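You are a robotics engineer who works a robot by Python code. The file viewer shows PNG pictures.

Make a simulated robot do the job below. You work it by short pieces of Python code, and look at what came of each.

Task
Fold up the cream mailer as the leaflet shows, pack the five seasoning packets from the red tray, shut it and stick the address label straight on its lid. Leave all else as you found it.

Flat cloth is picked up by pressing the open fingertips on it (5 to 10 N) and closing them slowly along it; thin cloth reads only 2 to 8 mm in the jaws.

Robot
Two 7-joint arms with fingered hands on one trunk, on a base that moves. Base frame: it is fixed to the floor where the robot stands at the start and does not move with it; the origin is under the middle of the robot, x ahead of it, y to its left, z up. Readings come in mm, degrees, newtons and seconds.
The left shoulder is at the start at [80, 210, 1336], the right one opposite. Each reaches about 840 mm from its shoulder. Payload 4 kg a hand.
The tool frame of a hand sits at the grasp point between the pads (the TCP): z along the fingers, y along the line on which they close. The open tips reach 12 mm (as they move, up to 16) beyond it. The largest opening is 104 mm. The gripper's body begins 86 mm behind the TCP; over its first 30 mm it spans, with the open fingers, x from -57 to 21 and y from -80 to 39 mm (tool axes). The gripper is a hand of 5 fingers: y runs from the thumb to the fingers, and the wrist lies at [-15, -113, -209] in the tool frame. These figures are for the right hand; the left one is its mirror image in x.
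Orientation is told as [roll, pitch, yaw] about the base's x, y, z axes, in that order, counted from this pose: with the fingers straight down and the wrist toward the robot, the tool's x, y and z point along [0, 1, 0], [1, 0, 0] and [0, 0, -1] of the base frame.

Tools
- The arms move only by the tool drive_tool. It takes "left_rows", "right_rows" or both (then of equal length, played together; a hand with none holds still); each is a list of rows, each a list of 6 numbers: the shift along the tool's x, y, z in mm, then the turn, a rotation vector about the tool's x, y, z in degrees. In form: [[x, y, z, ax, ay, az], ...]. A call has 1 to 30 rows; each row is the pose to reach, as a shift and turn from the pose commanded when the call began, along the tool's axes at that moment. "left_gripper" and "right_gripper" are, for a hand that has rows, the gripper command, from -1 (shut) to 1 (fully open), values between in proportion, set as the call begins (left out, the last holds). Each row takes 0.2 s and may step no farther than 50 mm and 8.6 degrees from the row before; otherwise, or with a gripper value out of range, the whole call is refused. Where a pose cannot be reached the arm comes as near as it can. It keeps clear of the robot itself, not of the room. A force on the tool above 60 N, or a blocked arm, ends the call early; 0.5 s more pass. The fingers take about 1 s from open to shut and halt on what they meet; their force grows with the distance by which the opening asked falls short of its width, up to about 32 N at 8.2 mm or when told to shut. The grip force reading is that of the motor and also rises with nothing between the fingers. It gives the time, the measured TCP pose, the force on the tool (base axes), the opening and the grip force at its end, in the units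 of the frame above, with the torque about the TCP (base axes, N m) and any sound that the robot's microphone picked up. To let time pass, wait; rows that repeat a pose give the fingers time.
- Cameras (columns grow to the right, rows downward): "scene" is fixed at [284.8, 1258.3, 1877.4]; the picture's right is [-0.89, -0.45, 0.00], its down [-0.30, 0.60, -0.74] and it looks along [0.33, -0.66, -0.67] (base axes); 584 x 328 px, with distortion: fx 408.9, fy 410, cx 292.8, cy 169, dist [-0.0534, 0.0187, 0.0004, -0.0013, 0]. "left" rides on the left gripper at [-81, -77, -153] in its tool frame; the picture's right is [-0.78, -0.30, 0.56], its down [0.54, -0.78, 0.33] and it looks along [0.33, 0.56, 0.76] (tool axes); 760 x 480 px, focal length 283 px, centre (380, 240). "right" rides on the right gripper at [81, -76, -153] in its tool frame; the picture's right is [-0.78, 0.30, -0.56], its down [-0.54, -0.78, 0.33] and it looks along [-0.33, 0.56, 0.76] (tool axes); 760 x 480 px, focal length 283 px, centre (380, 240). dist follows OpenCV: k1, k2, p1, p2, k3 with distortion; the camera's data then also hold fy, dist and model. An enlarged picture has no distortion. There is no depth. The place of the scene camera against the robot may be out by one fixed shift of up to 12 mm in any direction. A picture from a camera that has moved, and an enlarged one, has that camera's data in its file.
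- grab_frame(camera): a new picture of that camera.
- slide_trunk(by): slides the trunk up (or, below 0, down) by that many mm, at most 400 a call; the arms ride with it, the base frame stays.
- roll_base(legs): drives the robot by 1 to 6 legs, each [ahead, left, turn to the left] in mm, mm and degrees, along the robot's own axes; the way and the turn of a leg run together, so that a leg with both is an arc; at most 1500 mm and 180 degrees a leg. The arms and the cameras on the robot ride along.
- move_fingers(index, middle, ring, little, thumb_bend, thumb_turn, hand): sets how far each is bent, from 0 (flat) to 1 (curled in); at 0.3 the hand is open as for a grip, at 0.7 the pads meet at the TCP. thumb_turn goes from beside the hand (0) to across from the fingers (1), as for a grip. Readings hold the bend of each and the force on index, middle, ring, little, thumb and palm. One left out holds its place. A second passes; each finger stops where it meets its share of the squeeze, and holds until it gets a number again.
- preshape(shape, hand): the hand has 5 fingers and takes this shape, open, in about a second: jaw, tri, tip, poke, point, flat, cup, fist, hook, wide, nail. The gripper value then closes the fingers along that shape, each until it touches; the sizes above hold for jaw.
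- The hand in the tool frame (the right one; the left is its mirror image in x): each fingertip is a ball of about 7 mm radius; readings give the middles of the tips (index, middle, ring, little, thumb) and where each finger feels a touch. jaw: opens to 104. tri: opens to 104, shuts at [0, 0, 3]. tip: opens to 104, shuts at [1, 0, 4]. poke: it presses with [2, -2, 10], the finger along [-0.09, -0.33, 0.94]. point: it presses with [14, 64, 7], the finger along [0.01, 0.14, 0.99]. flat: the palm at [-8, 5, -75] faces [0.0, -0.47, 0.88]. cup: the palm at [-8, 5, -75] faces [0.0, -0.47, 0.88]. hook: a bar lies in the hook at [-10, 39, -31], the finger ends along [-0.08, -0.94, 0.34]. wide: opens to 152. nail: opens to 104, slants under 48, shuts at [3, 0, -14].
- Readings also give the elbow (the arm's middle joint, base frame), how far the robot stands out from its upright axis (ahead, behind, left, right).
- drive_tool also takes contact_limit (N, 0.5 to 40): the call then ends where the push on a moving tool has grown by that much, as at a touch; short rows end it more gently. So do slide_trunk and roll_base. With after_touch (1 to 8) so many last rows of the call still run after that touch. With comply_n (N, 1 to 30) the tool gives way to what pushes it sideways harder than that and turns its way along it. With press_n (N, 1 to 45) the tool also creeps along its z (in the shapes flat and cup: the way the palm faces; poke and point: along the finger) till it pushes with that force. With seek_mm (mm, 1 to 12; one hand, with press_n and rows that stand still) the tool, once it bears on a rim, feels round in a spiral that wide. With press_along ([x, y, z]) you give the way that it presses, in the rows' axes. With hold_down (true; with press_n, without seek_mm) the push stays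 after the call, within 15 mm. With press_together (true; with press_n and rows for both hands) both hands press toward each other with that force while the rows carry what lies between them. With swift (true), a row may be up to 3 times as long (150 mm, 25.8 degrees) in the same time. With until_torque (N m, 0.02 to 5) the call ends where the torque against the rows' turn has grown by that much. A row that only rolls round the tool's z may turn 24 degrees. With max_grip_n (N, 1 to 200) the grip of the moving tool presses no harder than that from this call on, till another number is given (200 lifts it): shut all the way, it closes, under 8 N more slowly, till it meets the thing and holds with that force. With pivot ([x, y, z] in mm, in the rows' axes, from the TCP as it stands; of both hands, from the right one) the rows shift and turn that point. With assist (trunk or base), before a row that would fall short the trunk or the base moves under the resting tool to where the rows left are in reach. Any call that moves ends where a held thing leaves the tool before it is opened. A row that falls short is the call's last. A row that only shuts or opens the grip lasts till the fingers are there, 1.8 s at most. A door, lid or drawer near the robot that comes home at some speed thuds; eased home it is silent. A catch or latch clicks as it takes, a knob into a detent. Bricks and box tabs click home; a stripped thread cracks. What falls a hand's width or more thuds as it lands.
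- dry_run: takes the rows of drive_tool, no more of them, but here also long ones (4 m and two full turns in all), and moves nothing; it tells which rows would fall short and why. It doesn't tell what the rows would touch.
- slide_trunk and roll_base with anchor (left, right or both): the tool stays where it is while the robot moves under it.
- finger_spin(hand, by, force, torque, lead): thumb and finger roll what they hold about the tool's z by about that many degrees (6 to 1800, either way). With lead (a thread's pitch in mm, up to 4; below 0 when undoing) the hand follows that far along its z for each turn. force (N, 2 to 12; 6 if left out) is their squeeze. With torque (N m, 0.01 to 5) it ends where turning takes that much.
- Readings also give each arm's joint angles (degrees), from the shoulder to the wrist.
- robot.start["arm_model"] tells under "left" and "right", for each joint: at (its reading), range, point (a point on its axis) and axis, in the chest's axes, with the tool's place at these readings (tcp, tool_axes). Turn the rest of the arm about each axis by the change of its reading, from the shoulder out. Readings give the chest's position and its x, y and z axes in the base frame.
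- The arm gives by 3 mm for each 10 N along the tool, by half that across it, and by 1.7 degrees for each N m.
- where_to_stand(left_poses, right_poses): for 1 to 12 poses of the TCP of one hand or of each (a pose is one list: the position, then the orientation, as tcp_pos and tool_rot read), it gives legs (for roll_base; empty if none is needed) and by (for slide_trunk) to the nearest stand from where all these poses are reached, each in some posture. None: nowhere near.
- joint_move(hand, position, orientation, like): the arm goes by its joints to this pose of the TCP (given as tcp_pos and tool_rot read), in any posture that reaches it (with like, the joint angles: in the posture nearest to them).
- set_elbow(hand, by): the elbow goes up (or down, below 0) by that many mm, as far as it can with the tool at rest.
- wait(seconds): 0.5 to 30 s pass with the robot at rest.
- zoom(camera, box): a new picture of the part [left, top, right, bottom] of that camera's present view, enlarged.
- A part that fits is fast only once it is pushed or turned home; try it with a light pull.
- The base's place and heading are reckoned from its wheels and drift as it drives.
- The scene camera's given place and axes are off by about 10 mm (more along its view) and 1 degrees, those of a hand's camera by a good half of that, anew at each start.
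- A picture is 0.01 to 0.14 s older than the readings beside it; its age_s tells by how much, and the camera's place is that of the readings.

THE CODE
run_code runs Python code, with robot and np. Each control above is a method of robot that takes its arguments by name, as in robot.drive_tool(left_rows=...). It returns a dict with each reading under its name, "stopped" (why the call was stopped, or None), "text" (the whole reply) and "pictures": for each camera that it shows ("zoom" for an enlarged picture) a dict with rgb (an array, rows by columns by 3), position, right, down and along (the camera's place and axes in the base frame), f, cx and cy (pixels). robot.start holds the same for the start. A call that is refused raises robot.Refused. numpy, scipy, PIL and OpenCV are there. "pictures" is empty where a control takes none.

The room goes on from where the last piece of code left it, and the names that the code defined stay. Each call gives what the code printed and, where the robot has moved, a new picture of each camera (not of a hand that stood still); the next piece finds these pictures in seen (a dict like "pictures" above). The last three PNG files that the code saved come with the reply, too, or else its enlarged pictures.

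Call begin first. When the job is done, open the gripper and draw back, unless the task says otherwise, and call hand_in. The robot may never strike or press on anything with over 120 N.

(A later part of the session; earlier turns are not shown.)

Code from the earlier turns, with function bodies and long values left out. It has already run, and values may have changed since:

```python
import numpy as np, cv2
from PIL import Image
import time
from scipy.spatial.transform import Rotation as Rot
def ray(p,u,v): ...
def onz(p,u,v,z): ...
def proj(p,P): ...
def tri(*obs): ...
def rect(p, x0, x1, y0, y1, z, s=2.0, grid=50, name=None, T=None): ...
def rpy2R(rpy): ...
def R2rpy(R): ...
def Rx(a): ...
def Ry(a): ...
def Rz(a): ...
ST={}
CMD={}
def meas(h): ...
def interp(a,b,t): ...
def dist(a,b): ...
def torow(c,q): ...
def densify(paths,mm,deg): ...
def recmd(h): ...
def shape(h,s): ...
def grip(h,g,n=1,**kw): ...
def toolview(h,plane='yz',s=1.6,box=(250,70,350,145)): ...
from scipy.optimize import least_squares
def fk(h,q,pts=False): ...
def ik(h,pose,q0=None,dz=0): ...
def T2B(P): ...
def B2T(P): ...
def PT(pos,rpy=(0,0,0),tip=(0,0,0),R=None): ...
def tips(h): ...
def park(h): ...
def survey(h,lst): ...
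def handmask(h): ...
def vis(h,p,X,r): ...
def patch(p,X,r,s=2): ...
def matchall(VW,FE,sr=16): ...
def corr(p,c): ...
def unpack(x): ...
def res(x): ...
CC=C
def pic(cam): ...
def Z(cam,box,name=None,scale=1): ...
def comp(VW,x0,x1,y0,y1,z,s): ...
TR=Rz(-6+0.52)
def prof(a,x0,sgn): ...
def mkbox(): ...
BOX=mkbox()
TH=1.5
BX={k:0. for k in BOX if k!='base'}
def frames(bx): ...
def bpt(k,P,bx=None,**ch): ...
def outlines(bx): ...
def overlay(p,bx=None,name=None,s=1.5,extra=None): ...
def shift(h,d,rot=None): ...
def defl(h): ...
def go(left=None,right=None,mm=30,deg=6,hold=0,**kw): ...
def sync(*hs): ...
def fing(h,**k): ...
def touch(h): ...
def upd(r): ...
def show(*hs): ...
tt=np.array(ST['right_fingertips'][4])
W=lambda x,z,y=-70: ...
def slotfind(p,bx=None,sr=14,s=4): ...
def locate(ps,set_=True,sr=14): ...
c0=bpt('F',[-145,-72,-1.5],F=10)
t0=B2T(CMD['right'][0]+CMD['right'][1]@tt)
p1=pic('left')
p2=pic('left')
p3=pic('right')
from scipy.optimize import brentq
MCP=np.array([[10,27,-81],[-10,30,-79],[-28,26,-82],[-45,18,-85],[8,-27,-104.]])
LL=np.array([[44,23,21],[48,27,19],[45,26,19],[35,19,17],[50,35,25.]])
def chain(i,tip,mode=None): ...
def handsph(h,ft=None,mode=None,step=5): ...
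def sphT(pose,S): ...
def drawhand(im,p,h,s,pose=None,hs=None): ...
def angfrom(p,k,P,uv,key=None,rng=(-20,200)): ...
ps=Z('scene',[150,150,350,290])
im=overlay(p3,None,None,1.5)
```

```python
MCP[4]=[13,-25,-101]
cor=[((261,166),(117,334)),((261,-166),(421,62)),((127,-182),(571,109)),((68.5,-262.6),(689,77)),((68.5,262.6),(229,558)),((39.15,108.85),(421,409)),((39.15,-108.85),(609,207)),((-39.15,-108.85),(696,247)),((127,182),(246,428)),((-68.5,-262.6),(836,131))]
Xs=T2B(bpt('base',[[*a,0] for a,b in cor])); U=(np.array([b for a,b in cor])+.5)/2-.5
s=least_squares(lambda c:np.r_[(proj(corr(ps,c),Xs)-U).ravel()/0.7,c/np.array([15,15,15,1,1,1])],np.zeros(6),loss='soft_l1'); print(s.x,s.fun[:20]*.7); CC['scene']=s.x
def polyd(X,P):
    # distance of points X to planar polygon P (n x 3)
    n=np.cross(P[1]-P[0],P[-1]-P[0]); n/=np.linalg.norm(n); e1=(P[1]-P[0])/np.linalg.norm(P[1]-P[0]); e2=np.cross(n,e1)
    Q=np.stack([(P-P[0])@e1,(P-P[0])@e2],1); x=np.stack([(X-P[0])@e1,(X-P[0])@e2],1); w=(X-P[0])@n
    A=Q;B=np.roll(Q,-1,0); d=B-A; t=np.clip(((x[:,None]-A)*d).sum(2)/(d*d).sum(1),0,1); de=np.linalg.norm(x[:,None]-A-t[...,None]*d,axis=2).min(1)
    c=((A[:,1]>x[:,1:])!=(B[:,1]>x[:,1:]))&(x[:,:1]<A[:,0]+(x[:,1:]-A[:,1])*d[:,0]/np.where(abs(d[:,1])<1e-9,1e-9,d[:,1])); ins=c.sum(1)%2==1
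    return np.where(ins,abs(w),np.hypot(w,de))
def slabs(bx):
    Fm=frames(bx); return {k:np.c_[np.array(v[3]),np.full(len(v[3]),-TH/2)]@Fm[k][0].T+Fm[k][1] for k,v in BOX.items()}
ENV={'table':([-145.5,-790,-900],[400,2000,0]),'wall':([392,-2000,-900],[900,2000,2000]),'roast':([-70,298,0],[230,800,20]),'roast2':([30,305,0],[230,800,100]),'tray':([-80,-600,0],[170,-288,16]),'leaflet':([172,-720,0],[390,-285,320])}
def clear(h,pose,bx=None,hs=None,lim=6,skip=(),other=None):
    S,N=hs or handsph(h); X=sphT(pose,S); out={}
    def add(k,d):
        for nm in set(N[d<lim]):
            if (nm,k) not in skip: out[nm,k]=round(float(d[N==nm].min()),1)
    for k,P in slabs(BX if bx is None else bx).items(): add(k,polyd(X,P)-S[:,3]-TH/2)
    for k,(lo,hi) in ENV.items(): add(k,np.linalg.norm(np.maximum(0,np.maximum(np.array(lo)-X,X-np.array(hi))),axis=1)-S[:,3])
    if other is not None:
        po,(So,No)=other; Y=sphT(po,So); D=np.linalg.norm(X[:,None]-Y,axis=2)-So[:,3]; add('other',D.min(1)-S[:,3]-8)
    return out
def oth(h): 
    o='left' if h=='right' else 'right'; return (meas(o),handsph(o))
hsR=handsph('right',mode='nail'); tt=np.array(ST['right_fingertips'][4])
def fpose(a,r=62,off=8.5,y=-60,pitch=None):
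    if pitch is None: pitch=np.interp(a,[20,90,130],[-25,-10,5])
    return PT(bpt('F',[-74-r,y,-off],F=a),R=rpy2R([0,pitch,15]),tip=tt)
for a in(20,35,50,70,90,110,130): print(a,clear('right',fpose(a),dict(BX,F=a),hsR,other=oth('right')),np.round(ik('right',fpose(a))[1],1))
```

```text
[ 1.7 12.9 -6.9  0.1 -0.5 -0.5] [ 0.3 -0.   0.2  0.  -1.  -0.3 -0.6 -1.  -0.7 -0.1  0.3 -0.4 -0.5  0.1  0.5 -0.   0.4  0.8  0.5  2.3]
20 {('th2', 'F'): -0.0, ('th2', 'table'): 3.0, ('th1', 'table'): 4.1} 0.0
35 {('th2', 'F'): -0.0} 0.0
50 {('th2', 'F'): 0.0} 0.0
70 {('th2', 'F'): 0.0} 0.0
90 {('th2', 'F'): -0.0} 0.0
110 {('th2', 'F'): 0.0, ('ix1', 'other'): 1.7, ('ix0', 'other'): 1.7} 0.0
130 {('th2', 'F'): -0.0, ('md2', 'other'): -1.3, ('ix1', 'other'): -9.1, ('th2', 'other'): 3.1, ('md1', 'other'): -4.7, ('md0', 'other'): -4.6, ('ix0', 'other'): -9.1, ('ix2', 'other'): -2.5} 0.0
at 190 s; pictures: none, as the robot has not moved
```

```python
def fpose(a,r=62,off=8.5,y=-80,pitch=None):
    if pitch is None: pitch=np.interp(a,[20,90,130],[-20,-15,-15])
    return PT(bpt('F',[-74-r,y,-off],F=a),R=rpy2R([0,pitch,15]),tip=tt)
for a in(22,110,120,130): print(a,clear('right',fpose(a),dict(BX,F=a),hsR,other=oth('right')))
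R_=rpy2R([0,-20,15])
go(right=[PT([-165,-80,40],R=R_,tip=tt),PT([-160,-80,10],R=R_,tip=tt),PT([-140,-80,11],R=R_,tip=tt)],mm=10)
def FF(h): return (np.array(ST.get(h+'_mean force',ST[h+'_wrist_force']))@TR).round(1)
for a in(25,35,45,60,75,90):
    go(right=[fpose(a-5),fpose(a)],mm=4,hold=3); print(a,FF('right'),ST['right_finger forces'],FF('left'),ST['left_finger forces'])
show('right')
p1=pic('left'); overlay(p1,dict(BX,F=90),'a.png')
go(right=[fpose(a) for a in(80,70,60,50,40)],mm=6,hold=3); show()
p2=pic('left'); p3=pic('right'); locate([p2,p3]); overlay(p2,dict(BX,F=60),'b.png');overlay(p3,dict(BX,F=60),'c.png');
```

```text
22 {('th2', 'F'): 0.0}
110 {('th2', 'F'): 0.0}
120 {('th2', 'F'): -0.0}
130 {('th2', 'F'): -0.0}
25 [-0.4 -0.  -1.2] [0.0, 0.0, 0.0, 0.1, 1.2, 0.0] [ 0.4 -1.6 10.4] [0.0, 6.2, 0.1, 0.1, 3.8, 0.0]
35 [-0.6  0.4 -2.8] [0.1, 0.1, 0.1, 0.0, 2.6, 0.0] [ 0.1 -1.5 10.2] [0.0, 6.5, 0.0, 0.1, 3.9, 0.0]
45 [-1.9  0.1 -3.3] [0.0, 0.0, 0.0, 0.1, 3.7, 0.0] [ 0.5 -1.4 10.4] [0.1, 6.4, 0.0, 0.0, 3.8, 0.0]
60 [-2.5 -0.6 -3.9] [0.1, 0.0, 0.0, 0.0, 4.2, 0.1] [ 0.8 -1.  10.2] [0.0, 6.5, 0.0, 0.1, 3.8, 0.0]
75 [-3.1 -0.6 -2.8] [0.0, 0.1, 0.0, 0.1, 3.9, 0.1] [ 1.  -1.3 10.1] [0.1, 6.6, 0.0, 0.1, 3.7, 0.0]
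90 [-4.1 -0.3 -0.9] [0.1, 0.0, 0.0, 0.0, 3.6, 0.1] [ 1.6 -0.9 10.8] [0.0, 7.0, 0.0, 0.1, 3.7, 0.0]
right tcp [-48.  -72.8  55.7] rpy [ -0.3 -15.1  14.9] F [-4.1 -0.3 -0.9] ff [0.1, 0.0, 0.0, 0.0, 3.6, 0.1] w 35.4 
    tips [[-68.2, -72.6, 110.7], [-60.7, -85.2, 99.5], [-62.1, -101.9, 107.1], [-62.5, -113.2, 113.8], [-80.0, -79.7, 61.1]] q [ 42.  -6. -63.  99. -11. -44.   7.]
    touch 4 T [-72.7 -80.3  56. ] rel tip(tool) [-2.4  5.3  6.7]
left tcp [ -4.6  10.5 -10.2] rpy [  0.2   1.1 -85. ] F [ 1.1 -0.9 10.7] ff [0.0, 7.0, 0.0, 0.1, 3.9, 0.0] w 166.4 
    tips [[-7.9, -87.7, 13.4], [16.8, -94.2, 5.1], [37.2, -85.1, 11.8], [56.9, -61.1, 25.5], [-10.5, 93.9, 7.7]] q [ 18.  40. -55.  53.  67. -65. -72.]
    touch 1 T [ 17.  -94.6   0.9] rel tip(tool) [0.2 0.6 4.2]
    touch 4 T [-10.5  94.1   0.4] rel tip(tool) [ 0.  -0.1  7.3]
right tcp [-90.7 -75.2  30. ] rpy [  0.1 -18.   15.3] F [ 0.   0.2 -0.4] ff [0.0, 0.0, 0.0, 0.0, 0.0, 0.0] w 33.9 
    tips [[-113.5, -76.3, 84.0], [-105.4, -88.5, 72.9], [-107.0, -105.5, 80.1], [-107.6, -116.8, 86.6], [-122.4, -82.7, 35.4]] q [ 36. -22. -46. 100.  -6. -30. -12.]
box [4.7, 2.84, 2.26] n 3 res [-0.8 -0.4 -0.3 -0.6  2.1  1.5] [(-1, 1), (-1, -1), (1, 1)]
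at 206 s; pictures: scene, right, a.png, b.png, c.png
```

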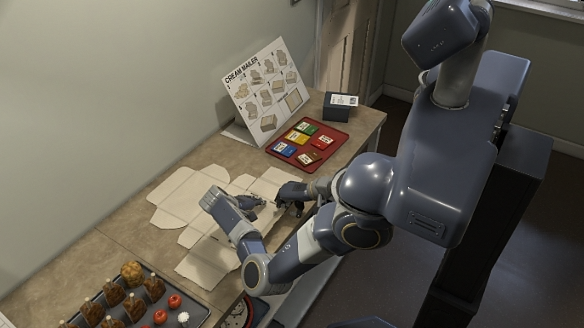

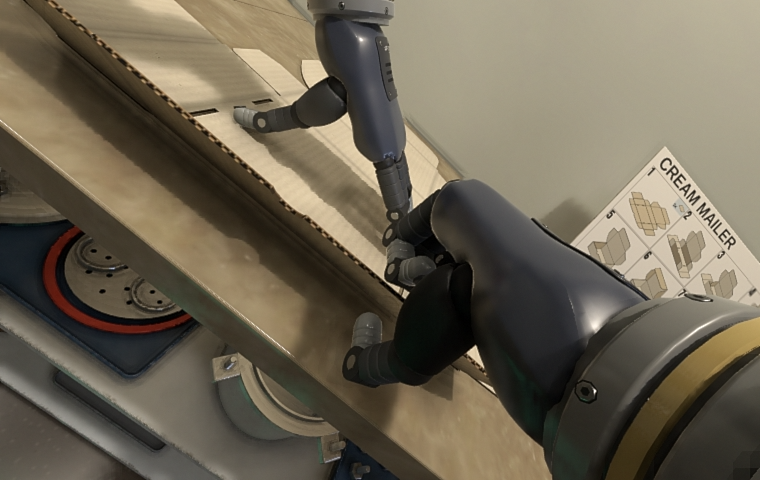

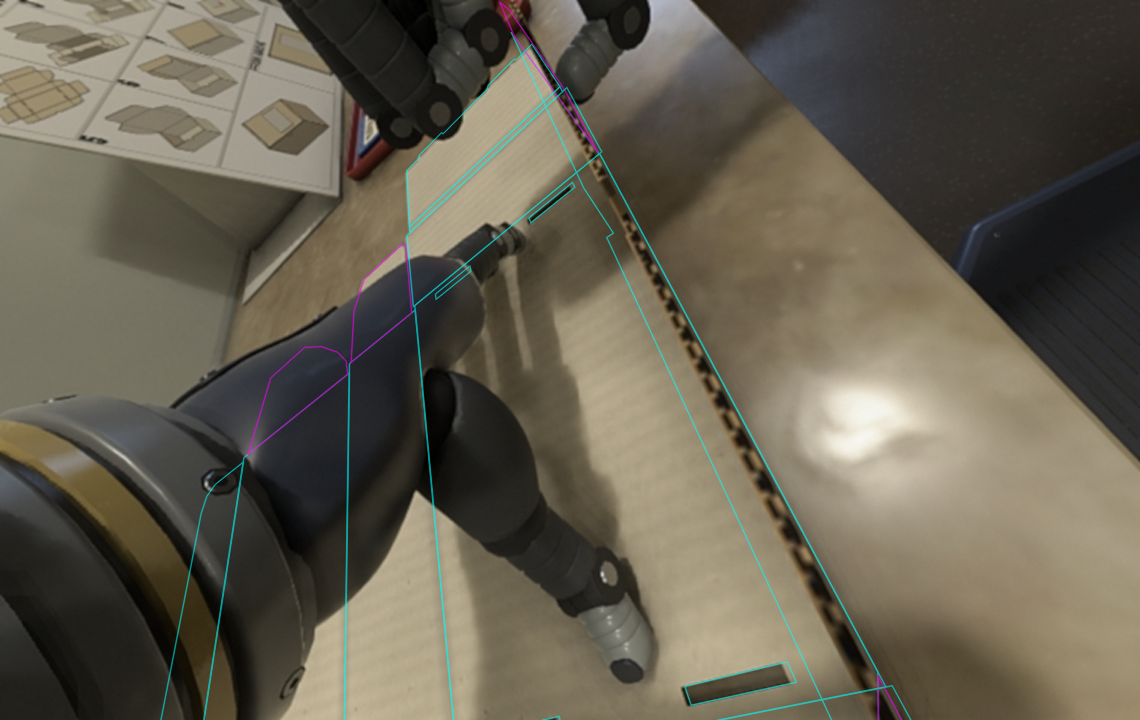

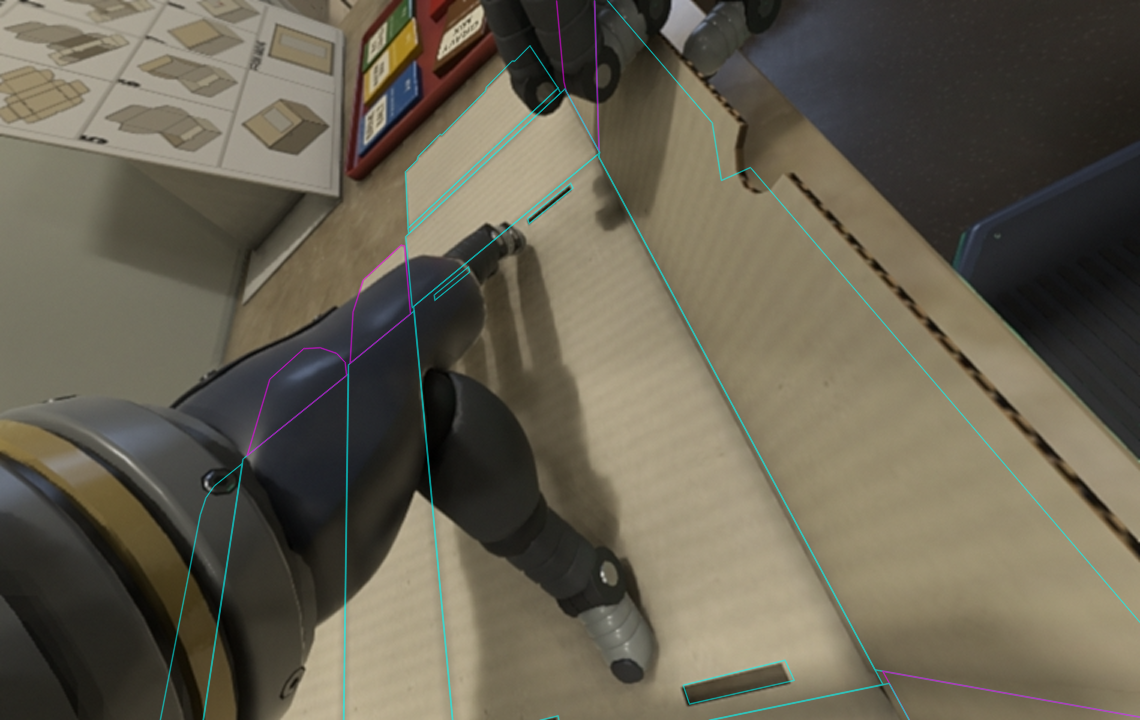

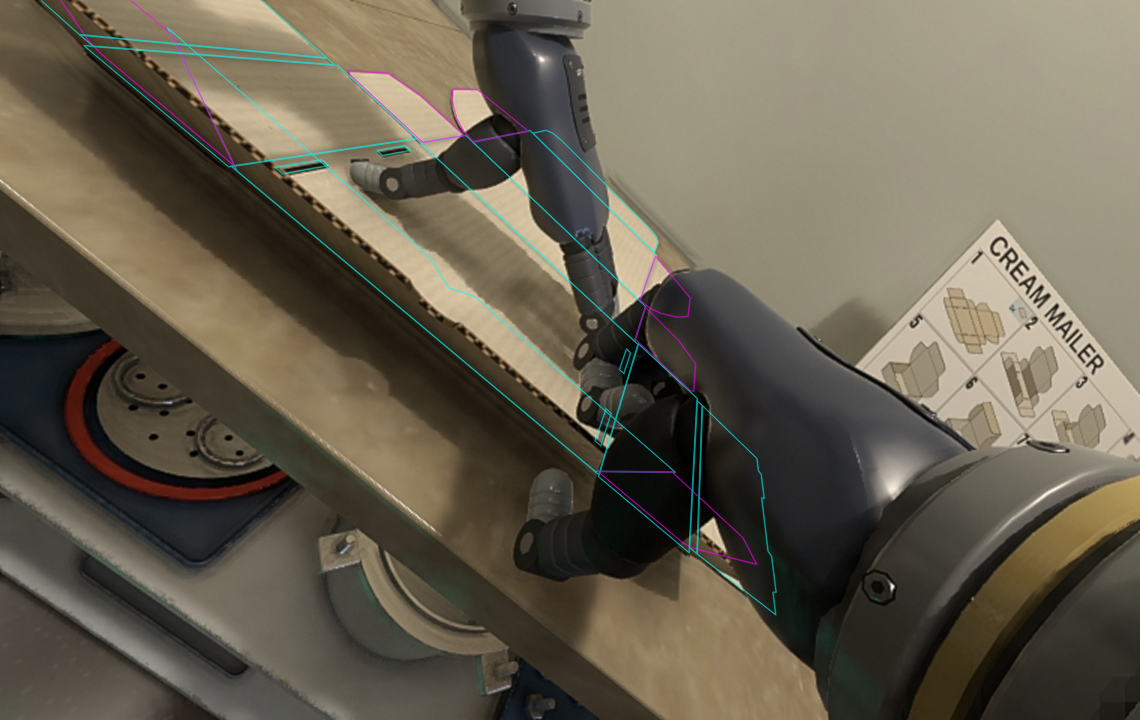

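```python
from scipy.ndimage import map_coordinates
def occl(p,X):
    # True where point X (T frame) is hidden by a hand sphere
    o=B2T(p['position']); d=X-o; L=np.linalg.norm(d,axis=1); d=d/L[:,None]; hid=np.zeros(len(X),bool)
    for h in('left','right'):
        S,N=handsph(h); Cc=sphT(meas(h),S)-o; k=(np.linalg.norm(Cc,axis=1)>S[:,3]+12); Cc=Cc[k]; r=S[k,3]
        t=d@Cc.T; hid|=((((Cc**2).sum(1)-t**2)<(r+2)**2)&(t>0)&(t<L[:,None])).any(1)
    return hid
def escore(ps,bx,ks):
    Fm=frames(bx); tot=0;n=0
    for p in ps:
        if 'g' not in p:
            g=cv2.GaussianBlur(np.log(p['rgb'].astype(np.float32)+12),(0,0),1.0); p['g']=(cv2.Sobel(g,-1,1,0),cv2.Sobel(g,-1,0,1))
        for k in ks:
            P=np.c_[np.array(BOX[k][3]),np.full(len(BOX[k][3]),-TH/2)]@Fm[k][0].T+Fm[k][1]
            X=[];Dn=[]
            for a,b in zip(P[:-1],P[1:]):
                m=max(1,int(np.linalg.norm(b-a)/4)); t=(np.arange(m)+.5)/m; X.append(a+(b-a)*t[:,None]); Dn.append(np.tile((b-a)/np.linalg.norm(b-a),(m,1)))
            X=np.vstack(X);Dn=np.vstack(Dn); ok=(T2B(X)-p['position'])@p['along']>20
            uv=proj(p,T2B(X)); d=proj(p,T2B(X+Dn))-uv; d/=np.linalg.norm(d,axis=1)[:,None]+1e-9
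            H,Wd=p['rgb'].shape[:2]; ok&=(uv>1).all(1)&(uv[:,0]<Wd-2)&(uv[:,1]<H-2)
            if not ok.any(): continue
            ui=np.round(uv[ok]).astype(int); gx=p['g'][0][ui[:,1],ui[:,0]]; gy=p['g'][1][ui[:,1],ui[:,0]]
            gn=np.abs(gx*d[ok,1:]-gy*d[ok,:1]).max(1); gt=np.abs(gx*d[ok,:1]+gy*d[ok,1:]).max(1)
            tot+=np.sqrt(np.clip(gn-gt,0,0.8)).sum(); n+=len(X)
    return tot/max(n,1)
def fitang(ps,k,c=None,w=15,ks=None,set_=True,step=0.5):
    c=BX[k] if c is None else c; A=np.arange(c-w,c+w+.01,step); s=np.array([escore(ps,dict(BX,**{k:a}),ks or[k]) for a in A]); s=np.convolve(np.r_[s[0],s,s[-1]],[.25,.5,.25],'valid')
    i=int(np.argmax(s)); print('fit',k,A[i],'score %.3f med %.3f'%(s[i],np.median(s)))
    if set_: BX[k]=float(A[i])
    return A[i]
fitang([p1],'F',85,set_=False); fitang([p2,p3],'F',55)
go(right=[fpose(a) for a in range(50,125,5)],mm=4,hold=3); show()
p1=pic('left'); fitang([p1],'F',117,set_=False); overlay(p1,dict(BX,F=117),'a.png')
go(right=[fpose(a) for a in(110,100,90,80,70)],mm=6,hold=3)
p2=pic('left'); p3=pic('right'); locate([p2]); fitang([p2,p3],'F',85); overlay(p2,None,'b.png');overlay(p3,None,'c.png');
```

```text
fit F 86.5 score 0.593 med 0.126
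fit F 44.0 score 0.377 med 0.228
left tcp [ -5.4  11.5 -10.2] rpy [  0.2   1.1 -85. ] F [ 1.2 -0.8 10.6] ff [0.1, 7.0, 0.0, 0.1, 3.6, 0.1] w 166.4 
    tips [[-8.7, -86.7, 13.4], [14.5, -92.1, 6.3], [36.4, -84.0, 11.8], [56.1, -60.1, 25.5], [-11.3, 94.9, 7.7]] q [ 18.  40. -55.  53.  67. -65. -72.]
    touch 1 T [ 15.  -92.1   0.1] rel tip(tool) [0.5 0.2 6.2]
    touch 4 T [-12.2  94.7   0.9] rel tip(tool) [-0.9  0.3  6.8]
right tcp [-13.8 -70.3  51.7] rpy [  0.2 -14.6  15.2] F [-4.2 -0.5  0.3] ff [0.0, 0.0, 0.0, 0.0, 4.0, 0.0] w 35.0 
    tips [[-33.5, -70.6, 106.9], [-26.0, -83.0, 95.6], [-27.2, -99.9, 103.1], [-27.4, -111.1, 109.8], [-45.8, -77.0, 57.9]] q [ 40.   9. -70.  92.  -8. -46.  21.]
    touch 4 T [-37.5 -78.9  51.8] rel tip(tool) [-4.   5.8  7.8]
fit F 118.5 score 0.518 med 0.132
few [(array([-39.1, 108.8]), array([-38. , 110.3]), 0.74)]
fit F 79.0 score 0.418 med 0.180
at 216 s; pictures: scene, right, a.png, b.png, c.png
```

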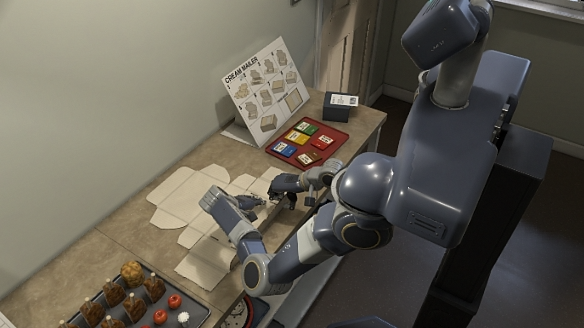

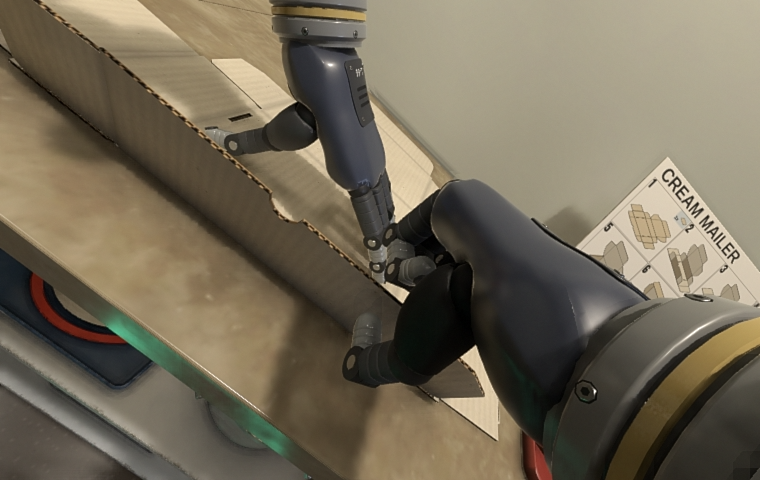

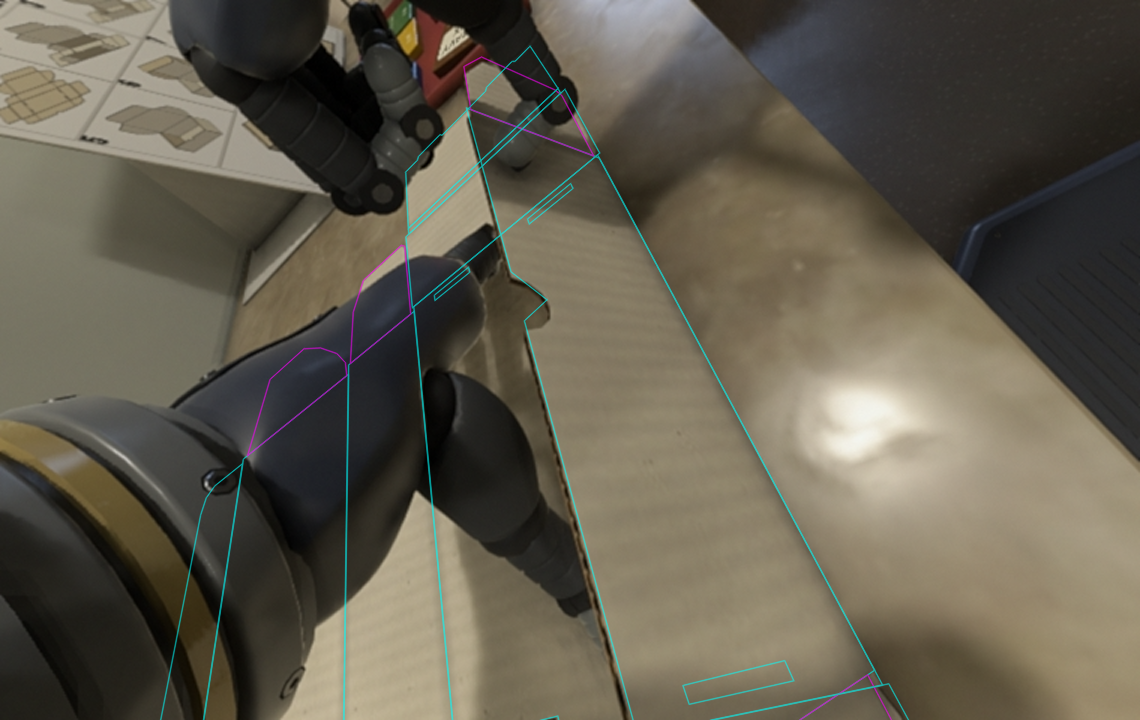

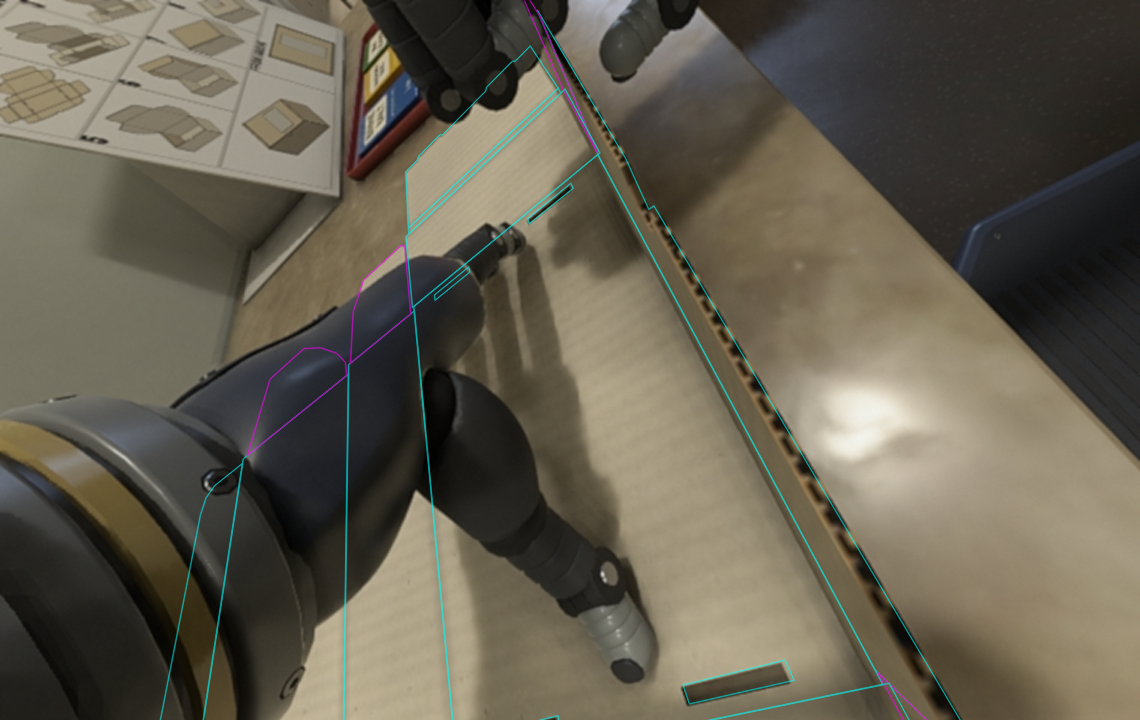

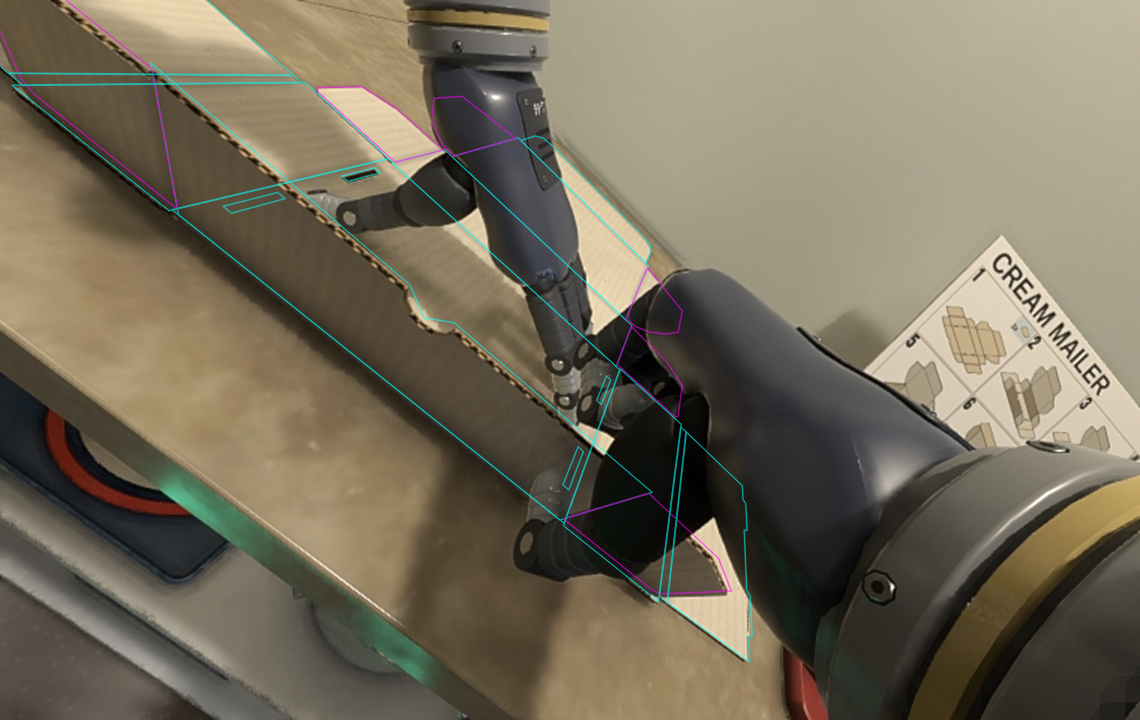

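```python
def frames(bx):
    Fm={'base':(Rz(bx['yaw'])@Ry(bx['tilt']),np.array([bx['x'],bx['y'],TH+bx['z']]))}
    for k,(par,c,a,_) in BOX.items():
        if par is None: continue
        R,t=Fm[par]; c=np.array([*c,-TH/2]); Ri=Rot.from_rotvec(np.array([*a,0.])*np.radians(bx[k])).as_matrix()
        Fm[k]=(R@Ri,R@(c-Ri@c)+t)
    return Fm
upd(robot.wait(seconds=10)); fitang([pic('left')],'F',80,w=8,set_=False,step=.25)
hs=handsph('left')
go(left=shift('left',[0,0,14]),mm=5); go(left=shift('left',[22,0,0]),mm=10); go(left=shift('left',[0,0,-14]),mm=3,hold=2); show('left')
locate([pic('left'),pic('right')])
fitang([pic('left'),pic('right')],'F',80,w=8,step=.25)
print(clear('left',meas('left'),dict(BX,F=127)),clear('right',fpose(129),dict(BX,F=127),hsR,other=oth('right')))
go(right=[fpose(a) for a in list(range(80,130,5))+[128]],mm=4,hold=3); show()
p1=pic('left'); fitang([p1],'F',125,set_=False)
for i in range(3): upd(robot.wait(seconds=3)); print(FF('right'),ST['right_finger forces'])
go(right=[fpose(a) for a in(120,110,100,90,80,70)],mm=6,hold=3)
p2=pic('left'); p3=pic('right'); fitang([p2,p3],'F',88); overlay(p2,None,'b.png');overlay(p3,None,'c.png');
```

```text
fit F 80.25 score 0.554 med 0.247
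  >> stopped in row 3 (left hand): the held thing left the tool; the commanded pose is now the measured one
  !off left [9.4 0.6]
left tcp [ 17.   10.5 -12.2] rpy [  0.3   1.3 -85. ] F [-0.9  2.2 16.1] ff [0.1, 5.8, 0.0, 0.1, 10.4, 0.0] w 166.5 
    tips [[13.7, -87.8, 11.0], [35.9, -95.6, 4.7], [58.2, -85.6, 10.6], [78.5, -61.3, 23.4], [9.8, 95.2, 6.4]] q [ 13.  44. -52.  44.  69. -64. -76.]
    touch 1 T [ 36.9 -95.2   1.4] rel tip(tool) [ 1.  -0.2  3.3]
    touch 4 T [ 9.6 95.   0.4] rel tip(tool) [-0.3  0.3  6. ]
box [-0.3, 3.37, -0.16] n 2 res [-1.1 -0.   1.1  0. ] [(-1, 1), (1, 1)]
fit F 80.75 score 0.256 med 0.169
{('md2', 'base'): -3.8, ('th2', 'base'): -2.1, ('rg2', 'base'): 2.1, ('ix2', 'base'): 2.5, ('md2', 'table'): -2.3, ('th2', 'table'): -0.6, ('rg2', 'table'): 3.6, ('ix2', 'table'): 4.0} {('th2', 'F'): -2.2}
left tcp [ 16.8  10.6 -12.5] rpy [  0.3   1.5 -85. ] F [-0.8  1.6 16.3] ff [0.0, 6.2, 0.0, 0.0, 9.8, 0.0] w 166.5 
    tips [[13.5, -87.7, 10.4], [37.1, -96.8, 5.2], [58.0, -85.5, 10.0], [78.2, -61.2, 22.8], [9.6, 95.3, 6.4]] q [ 13.  44. -52.  44.  69. -64. -76.]
    touch 1 T [ 37.8 -96.6   0.6] rel tip(tool) [0.7 0.  4.6]
    touch 4 T [ 9.8 94.5  0.6] rel tip(tool) [0.1 0.9 5.8]
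right tcp [-12.8 -69.1  48.2] rpy [  0.3 -15.4  15. ] F [-3.5  0.6  1.7] ff [0.1, 0.1, 0.1, 0.0, 3.7, 0.0] w 34.4 
    tips [[-33.2, -69.6, 103.1], [-25.6, -82.0, 91.9], [-27.0, -98.9, 99.2], [-27.3, -110.2, 105.9], [-43.9, -75.2, 55.2]] q [ 40.   9. -70.  91.  -9. -44.  22.]
    touch 4 T [-36.9 -77.1  49.2] rel tip(tool) [-3.7  4.5  7.4]
fit F 124.0 score 0.324 med 0.191
[-3.2  0.2  1.5] [0.0, 0.1, 0.0, 0.1, 3.2, 0.1]
[-2.6  0.5  1.2] [0.0, 0.0, 0.0, 0.0, 2.5, 0.1]
[-2.   0.7  1.3] [0.1, 0.0, 0.0, 0.1, 2.3, 0.0]
fit F 97.5 score 0.330 med 0.102
at 247 s; pictures: scene, right, left, b.png, c.png
```

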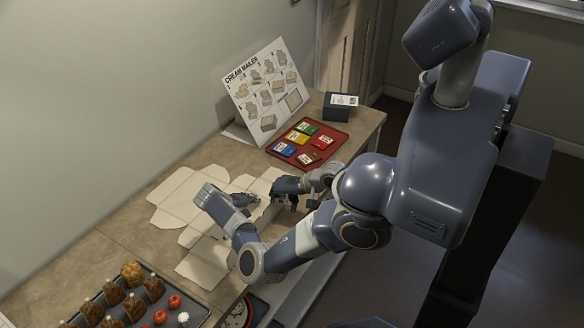

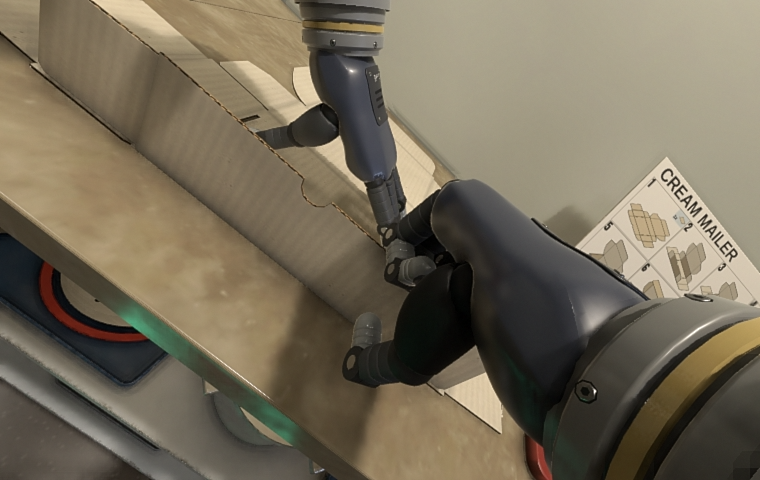

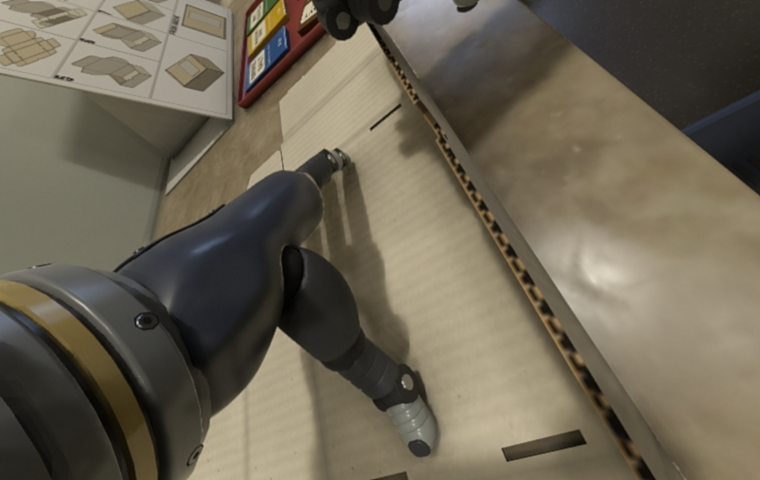

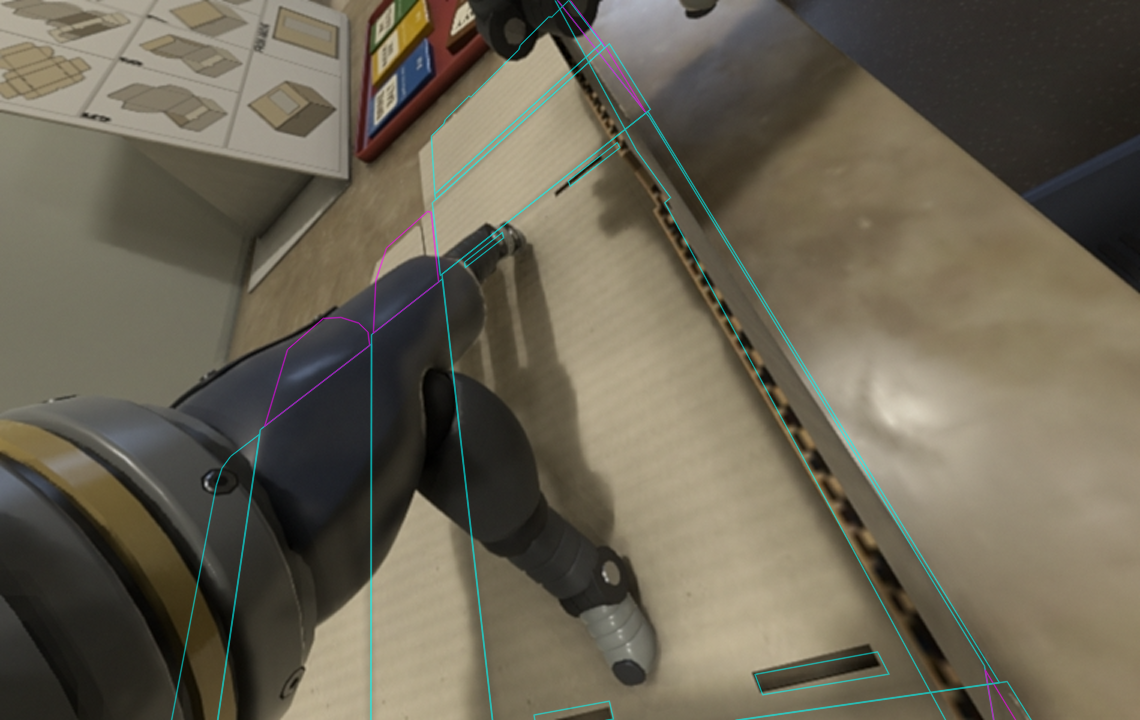

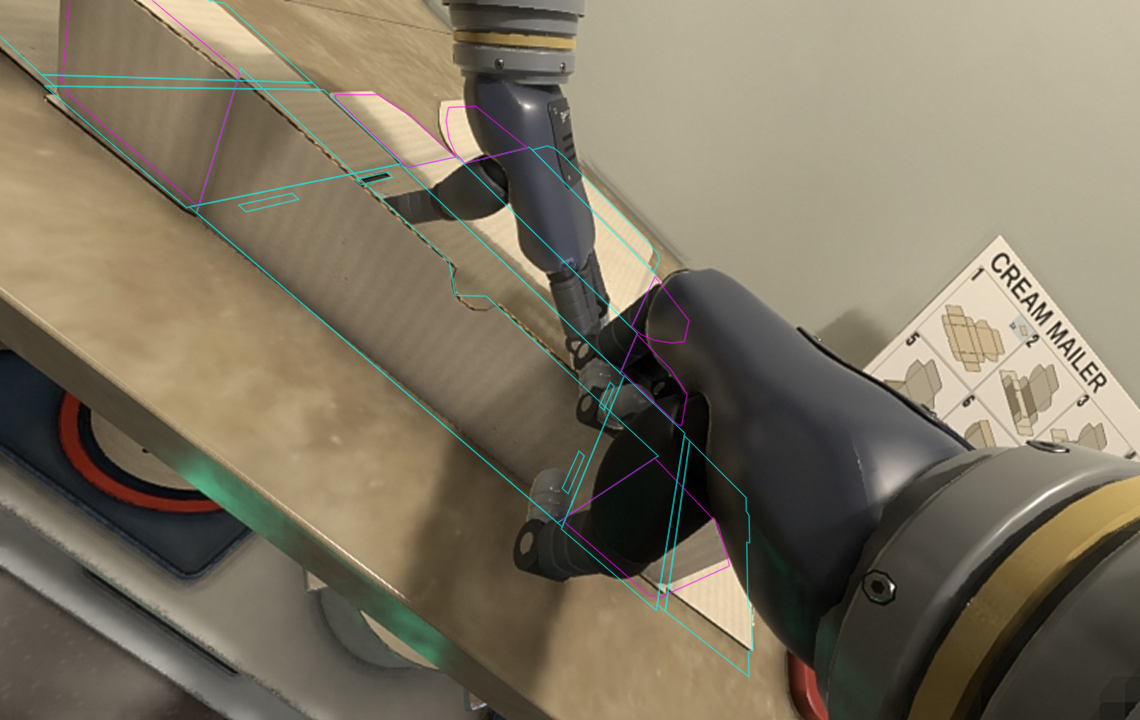

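```python
from scipy.optimize import minimize
def mksamples():
    E={}
    for k,v in BOX.items():
        P=np.array(v[3],float); segs=list(zip(P[:-1],P[1:]))
        if k=='base':
            segs=[]
            for sx in(1,-1):
                for sy in(1,-1):
                    Q=np.array([(23.7*sx,106.6*sy),(54.6*sx,106.6*sy),(54.6*sx,111.1*sy),(23.7*sx,111.1*sy),(23.7*sx,106.6*sy)]); segs+=list(zip(Q[:-1],Q[1:]))
        if k=='F': segs=segs[1:-1]
        if k in('B','lid') or k[0]=='T': segs=[]
        if k[0]=='S': segs=[segs[0],segs[2]]
        X=[];Dn=[]
        for a,b in segs:
            m=max(1,int(np.linalg.norm(b-a)/(2 if k=='base' else 4))); t=(np.arange(m)+.5)/m; X.append(a+(b-a)*t[:,None]); Dn.append(np.tile((b-a)/np.linalg.norm(b-a),(m,1)))
        if X: X=np.vstack(X);Dn=np.vstack(Dn); E[k]=(np.c_[X,np.full(len(X),-0.3 if k=='base' else -TH/2)],np.c_[Dn,np.zeros(len(X))])
    return E
ES=mksamples()
def inpoly(x,Q):
    A=Q;d=np.roll(Q,-1,0)-A
    return ((((A[:,1]>x[:,1:])!=((A+d)[:,1]>x[:,1:]))&(x[:,:1]<A[:,0]+(x[:,1:]-A[:,1])*d[:,0]/np.where(abs(d[:,1])<1e-9,1e-9,d[:,1]))).sum(1)%2)==1
def boxhid(o,X,bx):
    hid=np.zeros(len(X),bool)
    for k,(R,t) in frames(bx).items():
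        a=(o-t)@R; b=(X-t)@R; den=(b[:,2]-a[2]); s=(-TH/2-a[2])/np.where(abs(den)<1e-9,1e-9,den)
        L=np.linalg.norm(b-a,axis=1); hid|=(s>0)&(s*L<L-4)&inpoly(a[:2]+(b[:,:2]-a[:2])*s[:,None],np.array(BOX[k][3],float))
    return hid
def allspheres():
    out=[]
    for h in('left','right'):
        S,N=handsph(h); out.append(np.c_[sphT(meas(h),S),S[:,3]+2])
        P=B2T(fk(h,ST[h+'_joint angles'],True)[2])
        for a,b in((P[1],P[3]),(P[3],P[5])): out.append(np.c_[a+(b-a)*np.linspace(0,1,12)[:,None],np.full(12,50)])
    return np.vstack(out)
_pic=pic
def pic(cam):
    p=_pic(cam) if cam!='scene' else Z('scene',[140,120,330,300])
    p['sph']=allspheres(); return p
def visible(p,X,bx):
    o=B2T(p['position']); ok=(T2B(X)-p['position'])@p['along']>25; uv=proj(p,T2B(X)); H,Wd=p['rgb'].shape[:2]
    ok&=(uv>3).all(1)&(uv[:,0]<Wd-4)&(uv[:,1]<H-4)&~boxhid(o,X,bx)
    if 'sph' in p:
        d=X-o; L=np.linalg.norm(d,axis=1); d=d/L[:,None]; Cc=p['sph'][:,:3]-o; r=p['sph'][:,3]; k=np.linalg.norm(Cc,axis=1)>r+22; Cc=Cc[k];r=r[k]
        t=d@Cc.T; ok&=~((((Cc**2).sum(1)-t**2)<r**2)&(t>0)&(t<L[:,None])).any(1)
    return ok
def grads(p,sg):
    if ('g',sg) not in p:
        g=cv2.GaussianBlur(np.log(p['rgb'].astype(np.float32)+12),(0,0),0.8); gx=cv2.Sobel(g,-1,1,0);gy=cv2.Sobel(g,-1,0,1)
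        J=np.stack([(gx*gx).sum(2),(gx*gy).sum(2),(gy*gy).sum(2)],-1); m=np.sqrt(J[...,0]+J[...,2])+1e-6
        J=J/(m*m)[...,None]*np.sqrt(np.clip(m-0.04,0,0.9))[...,None]
        p['g',sg]=cv2.GaussianBlur(J,(0,0),sg)*np.sqrt(sg)
    return p['g',sg]
def mkscore(ps,bx0,ks,sg):
    Fm=frames(bx0); ks=[k for k in ks if k in ES]; X0=np.vstack([ES[k][0]@Fm[k][0].T+Fm[k][1] for k in ks]); V=[visible(p,X0,bx0) for p in ps]; n=sum(v.sum() for v in V)
    def f(bx):
        Fm=frames(bx); X=T2B(np.vstack([ES[k][0]@Fm[k][0].T+Fm[k][1] for k in ks])); D_=np.vstack([ES[k][1]@Fm[k][0].T for k in ks])@TR.T; tot=0
        for p,v in zip(ps,V):
            if not v.any(): continue
            uv=proj(p,X[v]); d=proj(p,X[v]+D_[v])-uv; d/=np.linalg.norm(d,axis=1)[:,None]+1e-9
            J=cv2.remap(grads(p,sg),uv[:,:1].astype(np.float32),uv[:,1:].astype(np.float32),cv2.INTER_LINEAR)[:,0]
            tot+=((J[:,0]-J[:,2])*(d[:,1]**2-d[:,0]**2)-4*J[:,1]*d[:,0]*d[:,1]).sum()
        return tot/max(n,1)
    return f,n
def desc(k):
    out=[k]
    for c,v in BOX.items():
        if v[0]==k: out+=desc(c)
    return out
def fit(ps,keys=('x','y','yaw'),ks=None,sgs=(4,2,1),set_=True):
    bx=dict(BX); ks=ks or list(BOX); sc=np.array([0.4 if k=='yaw' else 1. for k in keys])
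    for sg in sgs:
        f,n=mkscore(ps,bx,ks,sg); v0=np.array([bx[k] for k in keys],float)
        s=minimize(lambda v:-f(dict(bx,**dict(zip(keys,v)))),v0,method='Nelder-Mead',options=dict(initial_simplex=np.vstack([v0,v0+np.diag(sc*sg*.7)]),xatol=.05,fatol=1e-4,maxfev=120*len(keys)))
        bx.update(zip(keys,map(float,s.x)))
    print('fit',{k:round(bx[k],1) for k in keys},'score %.2f n %d'%(-s.fun,n))
    if set_: BX.update(bx)
    return bx
def fitang(ps,k,c=None,w=15,ks=None,set_=True,step=0.5):
    c=BX[k] if c is None else c; A=np.arange(c-w,c+w+.01,step); f,n=mkscore(ps,dict(BX,**{k:c}),ks or desc(k),1); s=np.array([f(dict(BX,**{k:a})) for a in A])
    i=int(np.argmax(s)); print('fit',k,A[i],'score %.2f med %.2f n %d'%(s[i],np.median(s),n))
    if set_: BX[k]=float(A[i])
    return A[i]
BX.update(x=4.7,y=2.8,yaw=2.2,F=95)
t=time.time(); PS=[pic('left'),pic('right'),pic('scene')]
fit(PS,('x','y','yaw','F')); print(time.time()-t)
overlay(PS[0],None,'a.png');overlay(PS[1],None,'b.png');overlay(PS[2],None,'c.png',2);
```

```text
fit {'x': 5.2, 'y': 3.9, 'yaw': 2.3, 'F': 96.0} score 0.65 n 1031
3.2140002250671387
at 247 s; pictures: a.png, b.png, c.png
```

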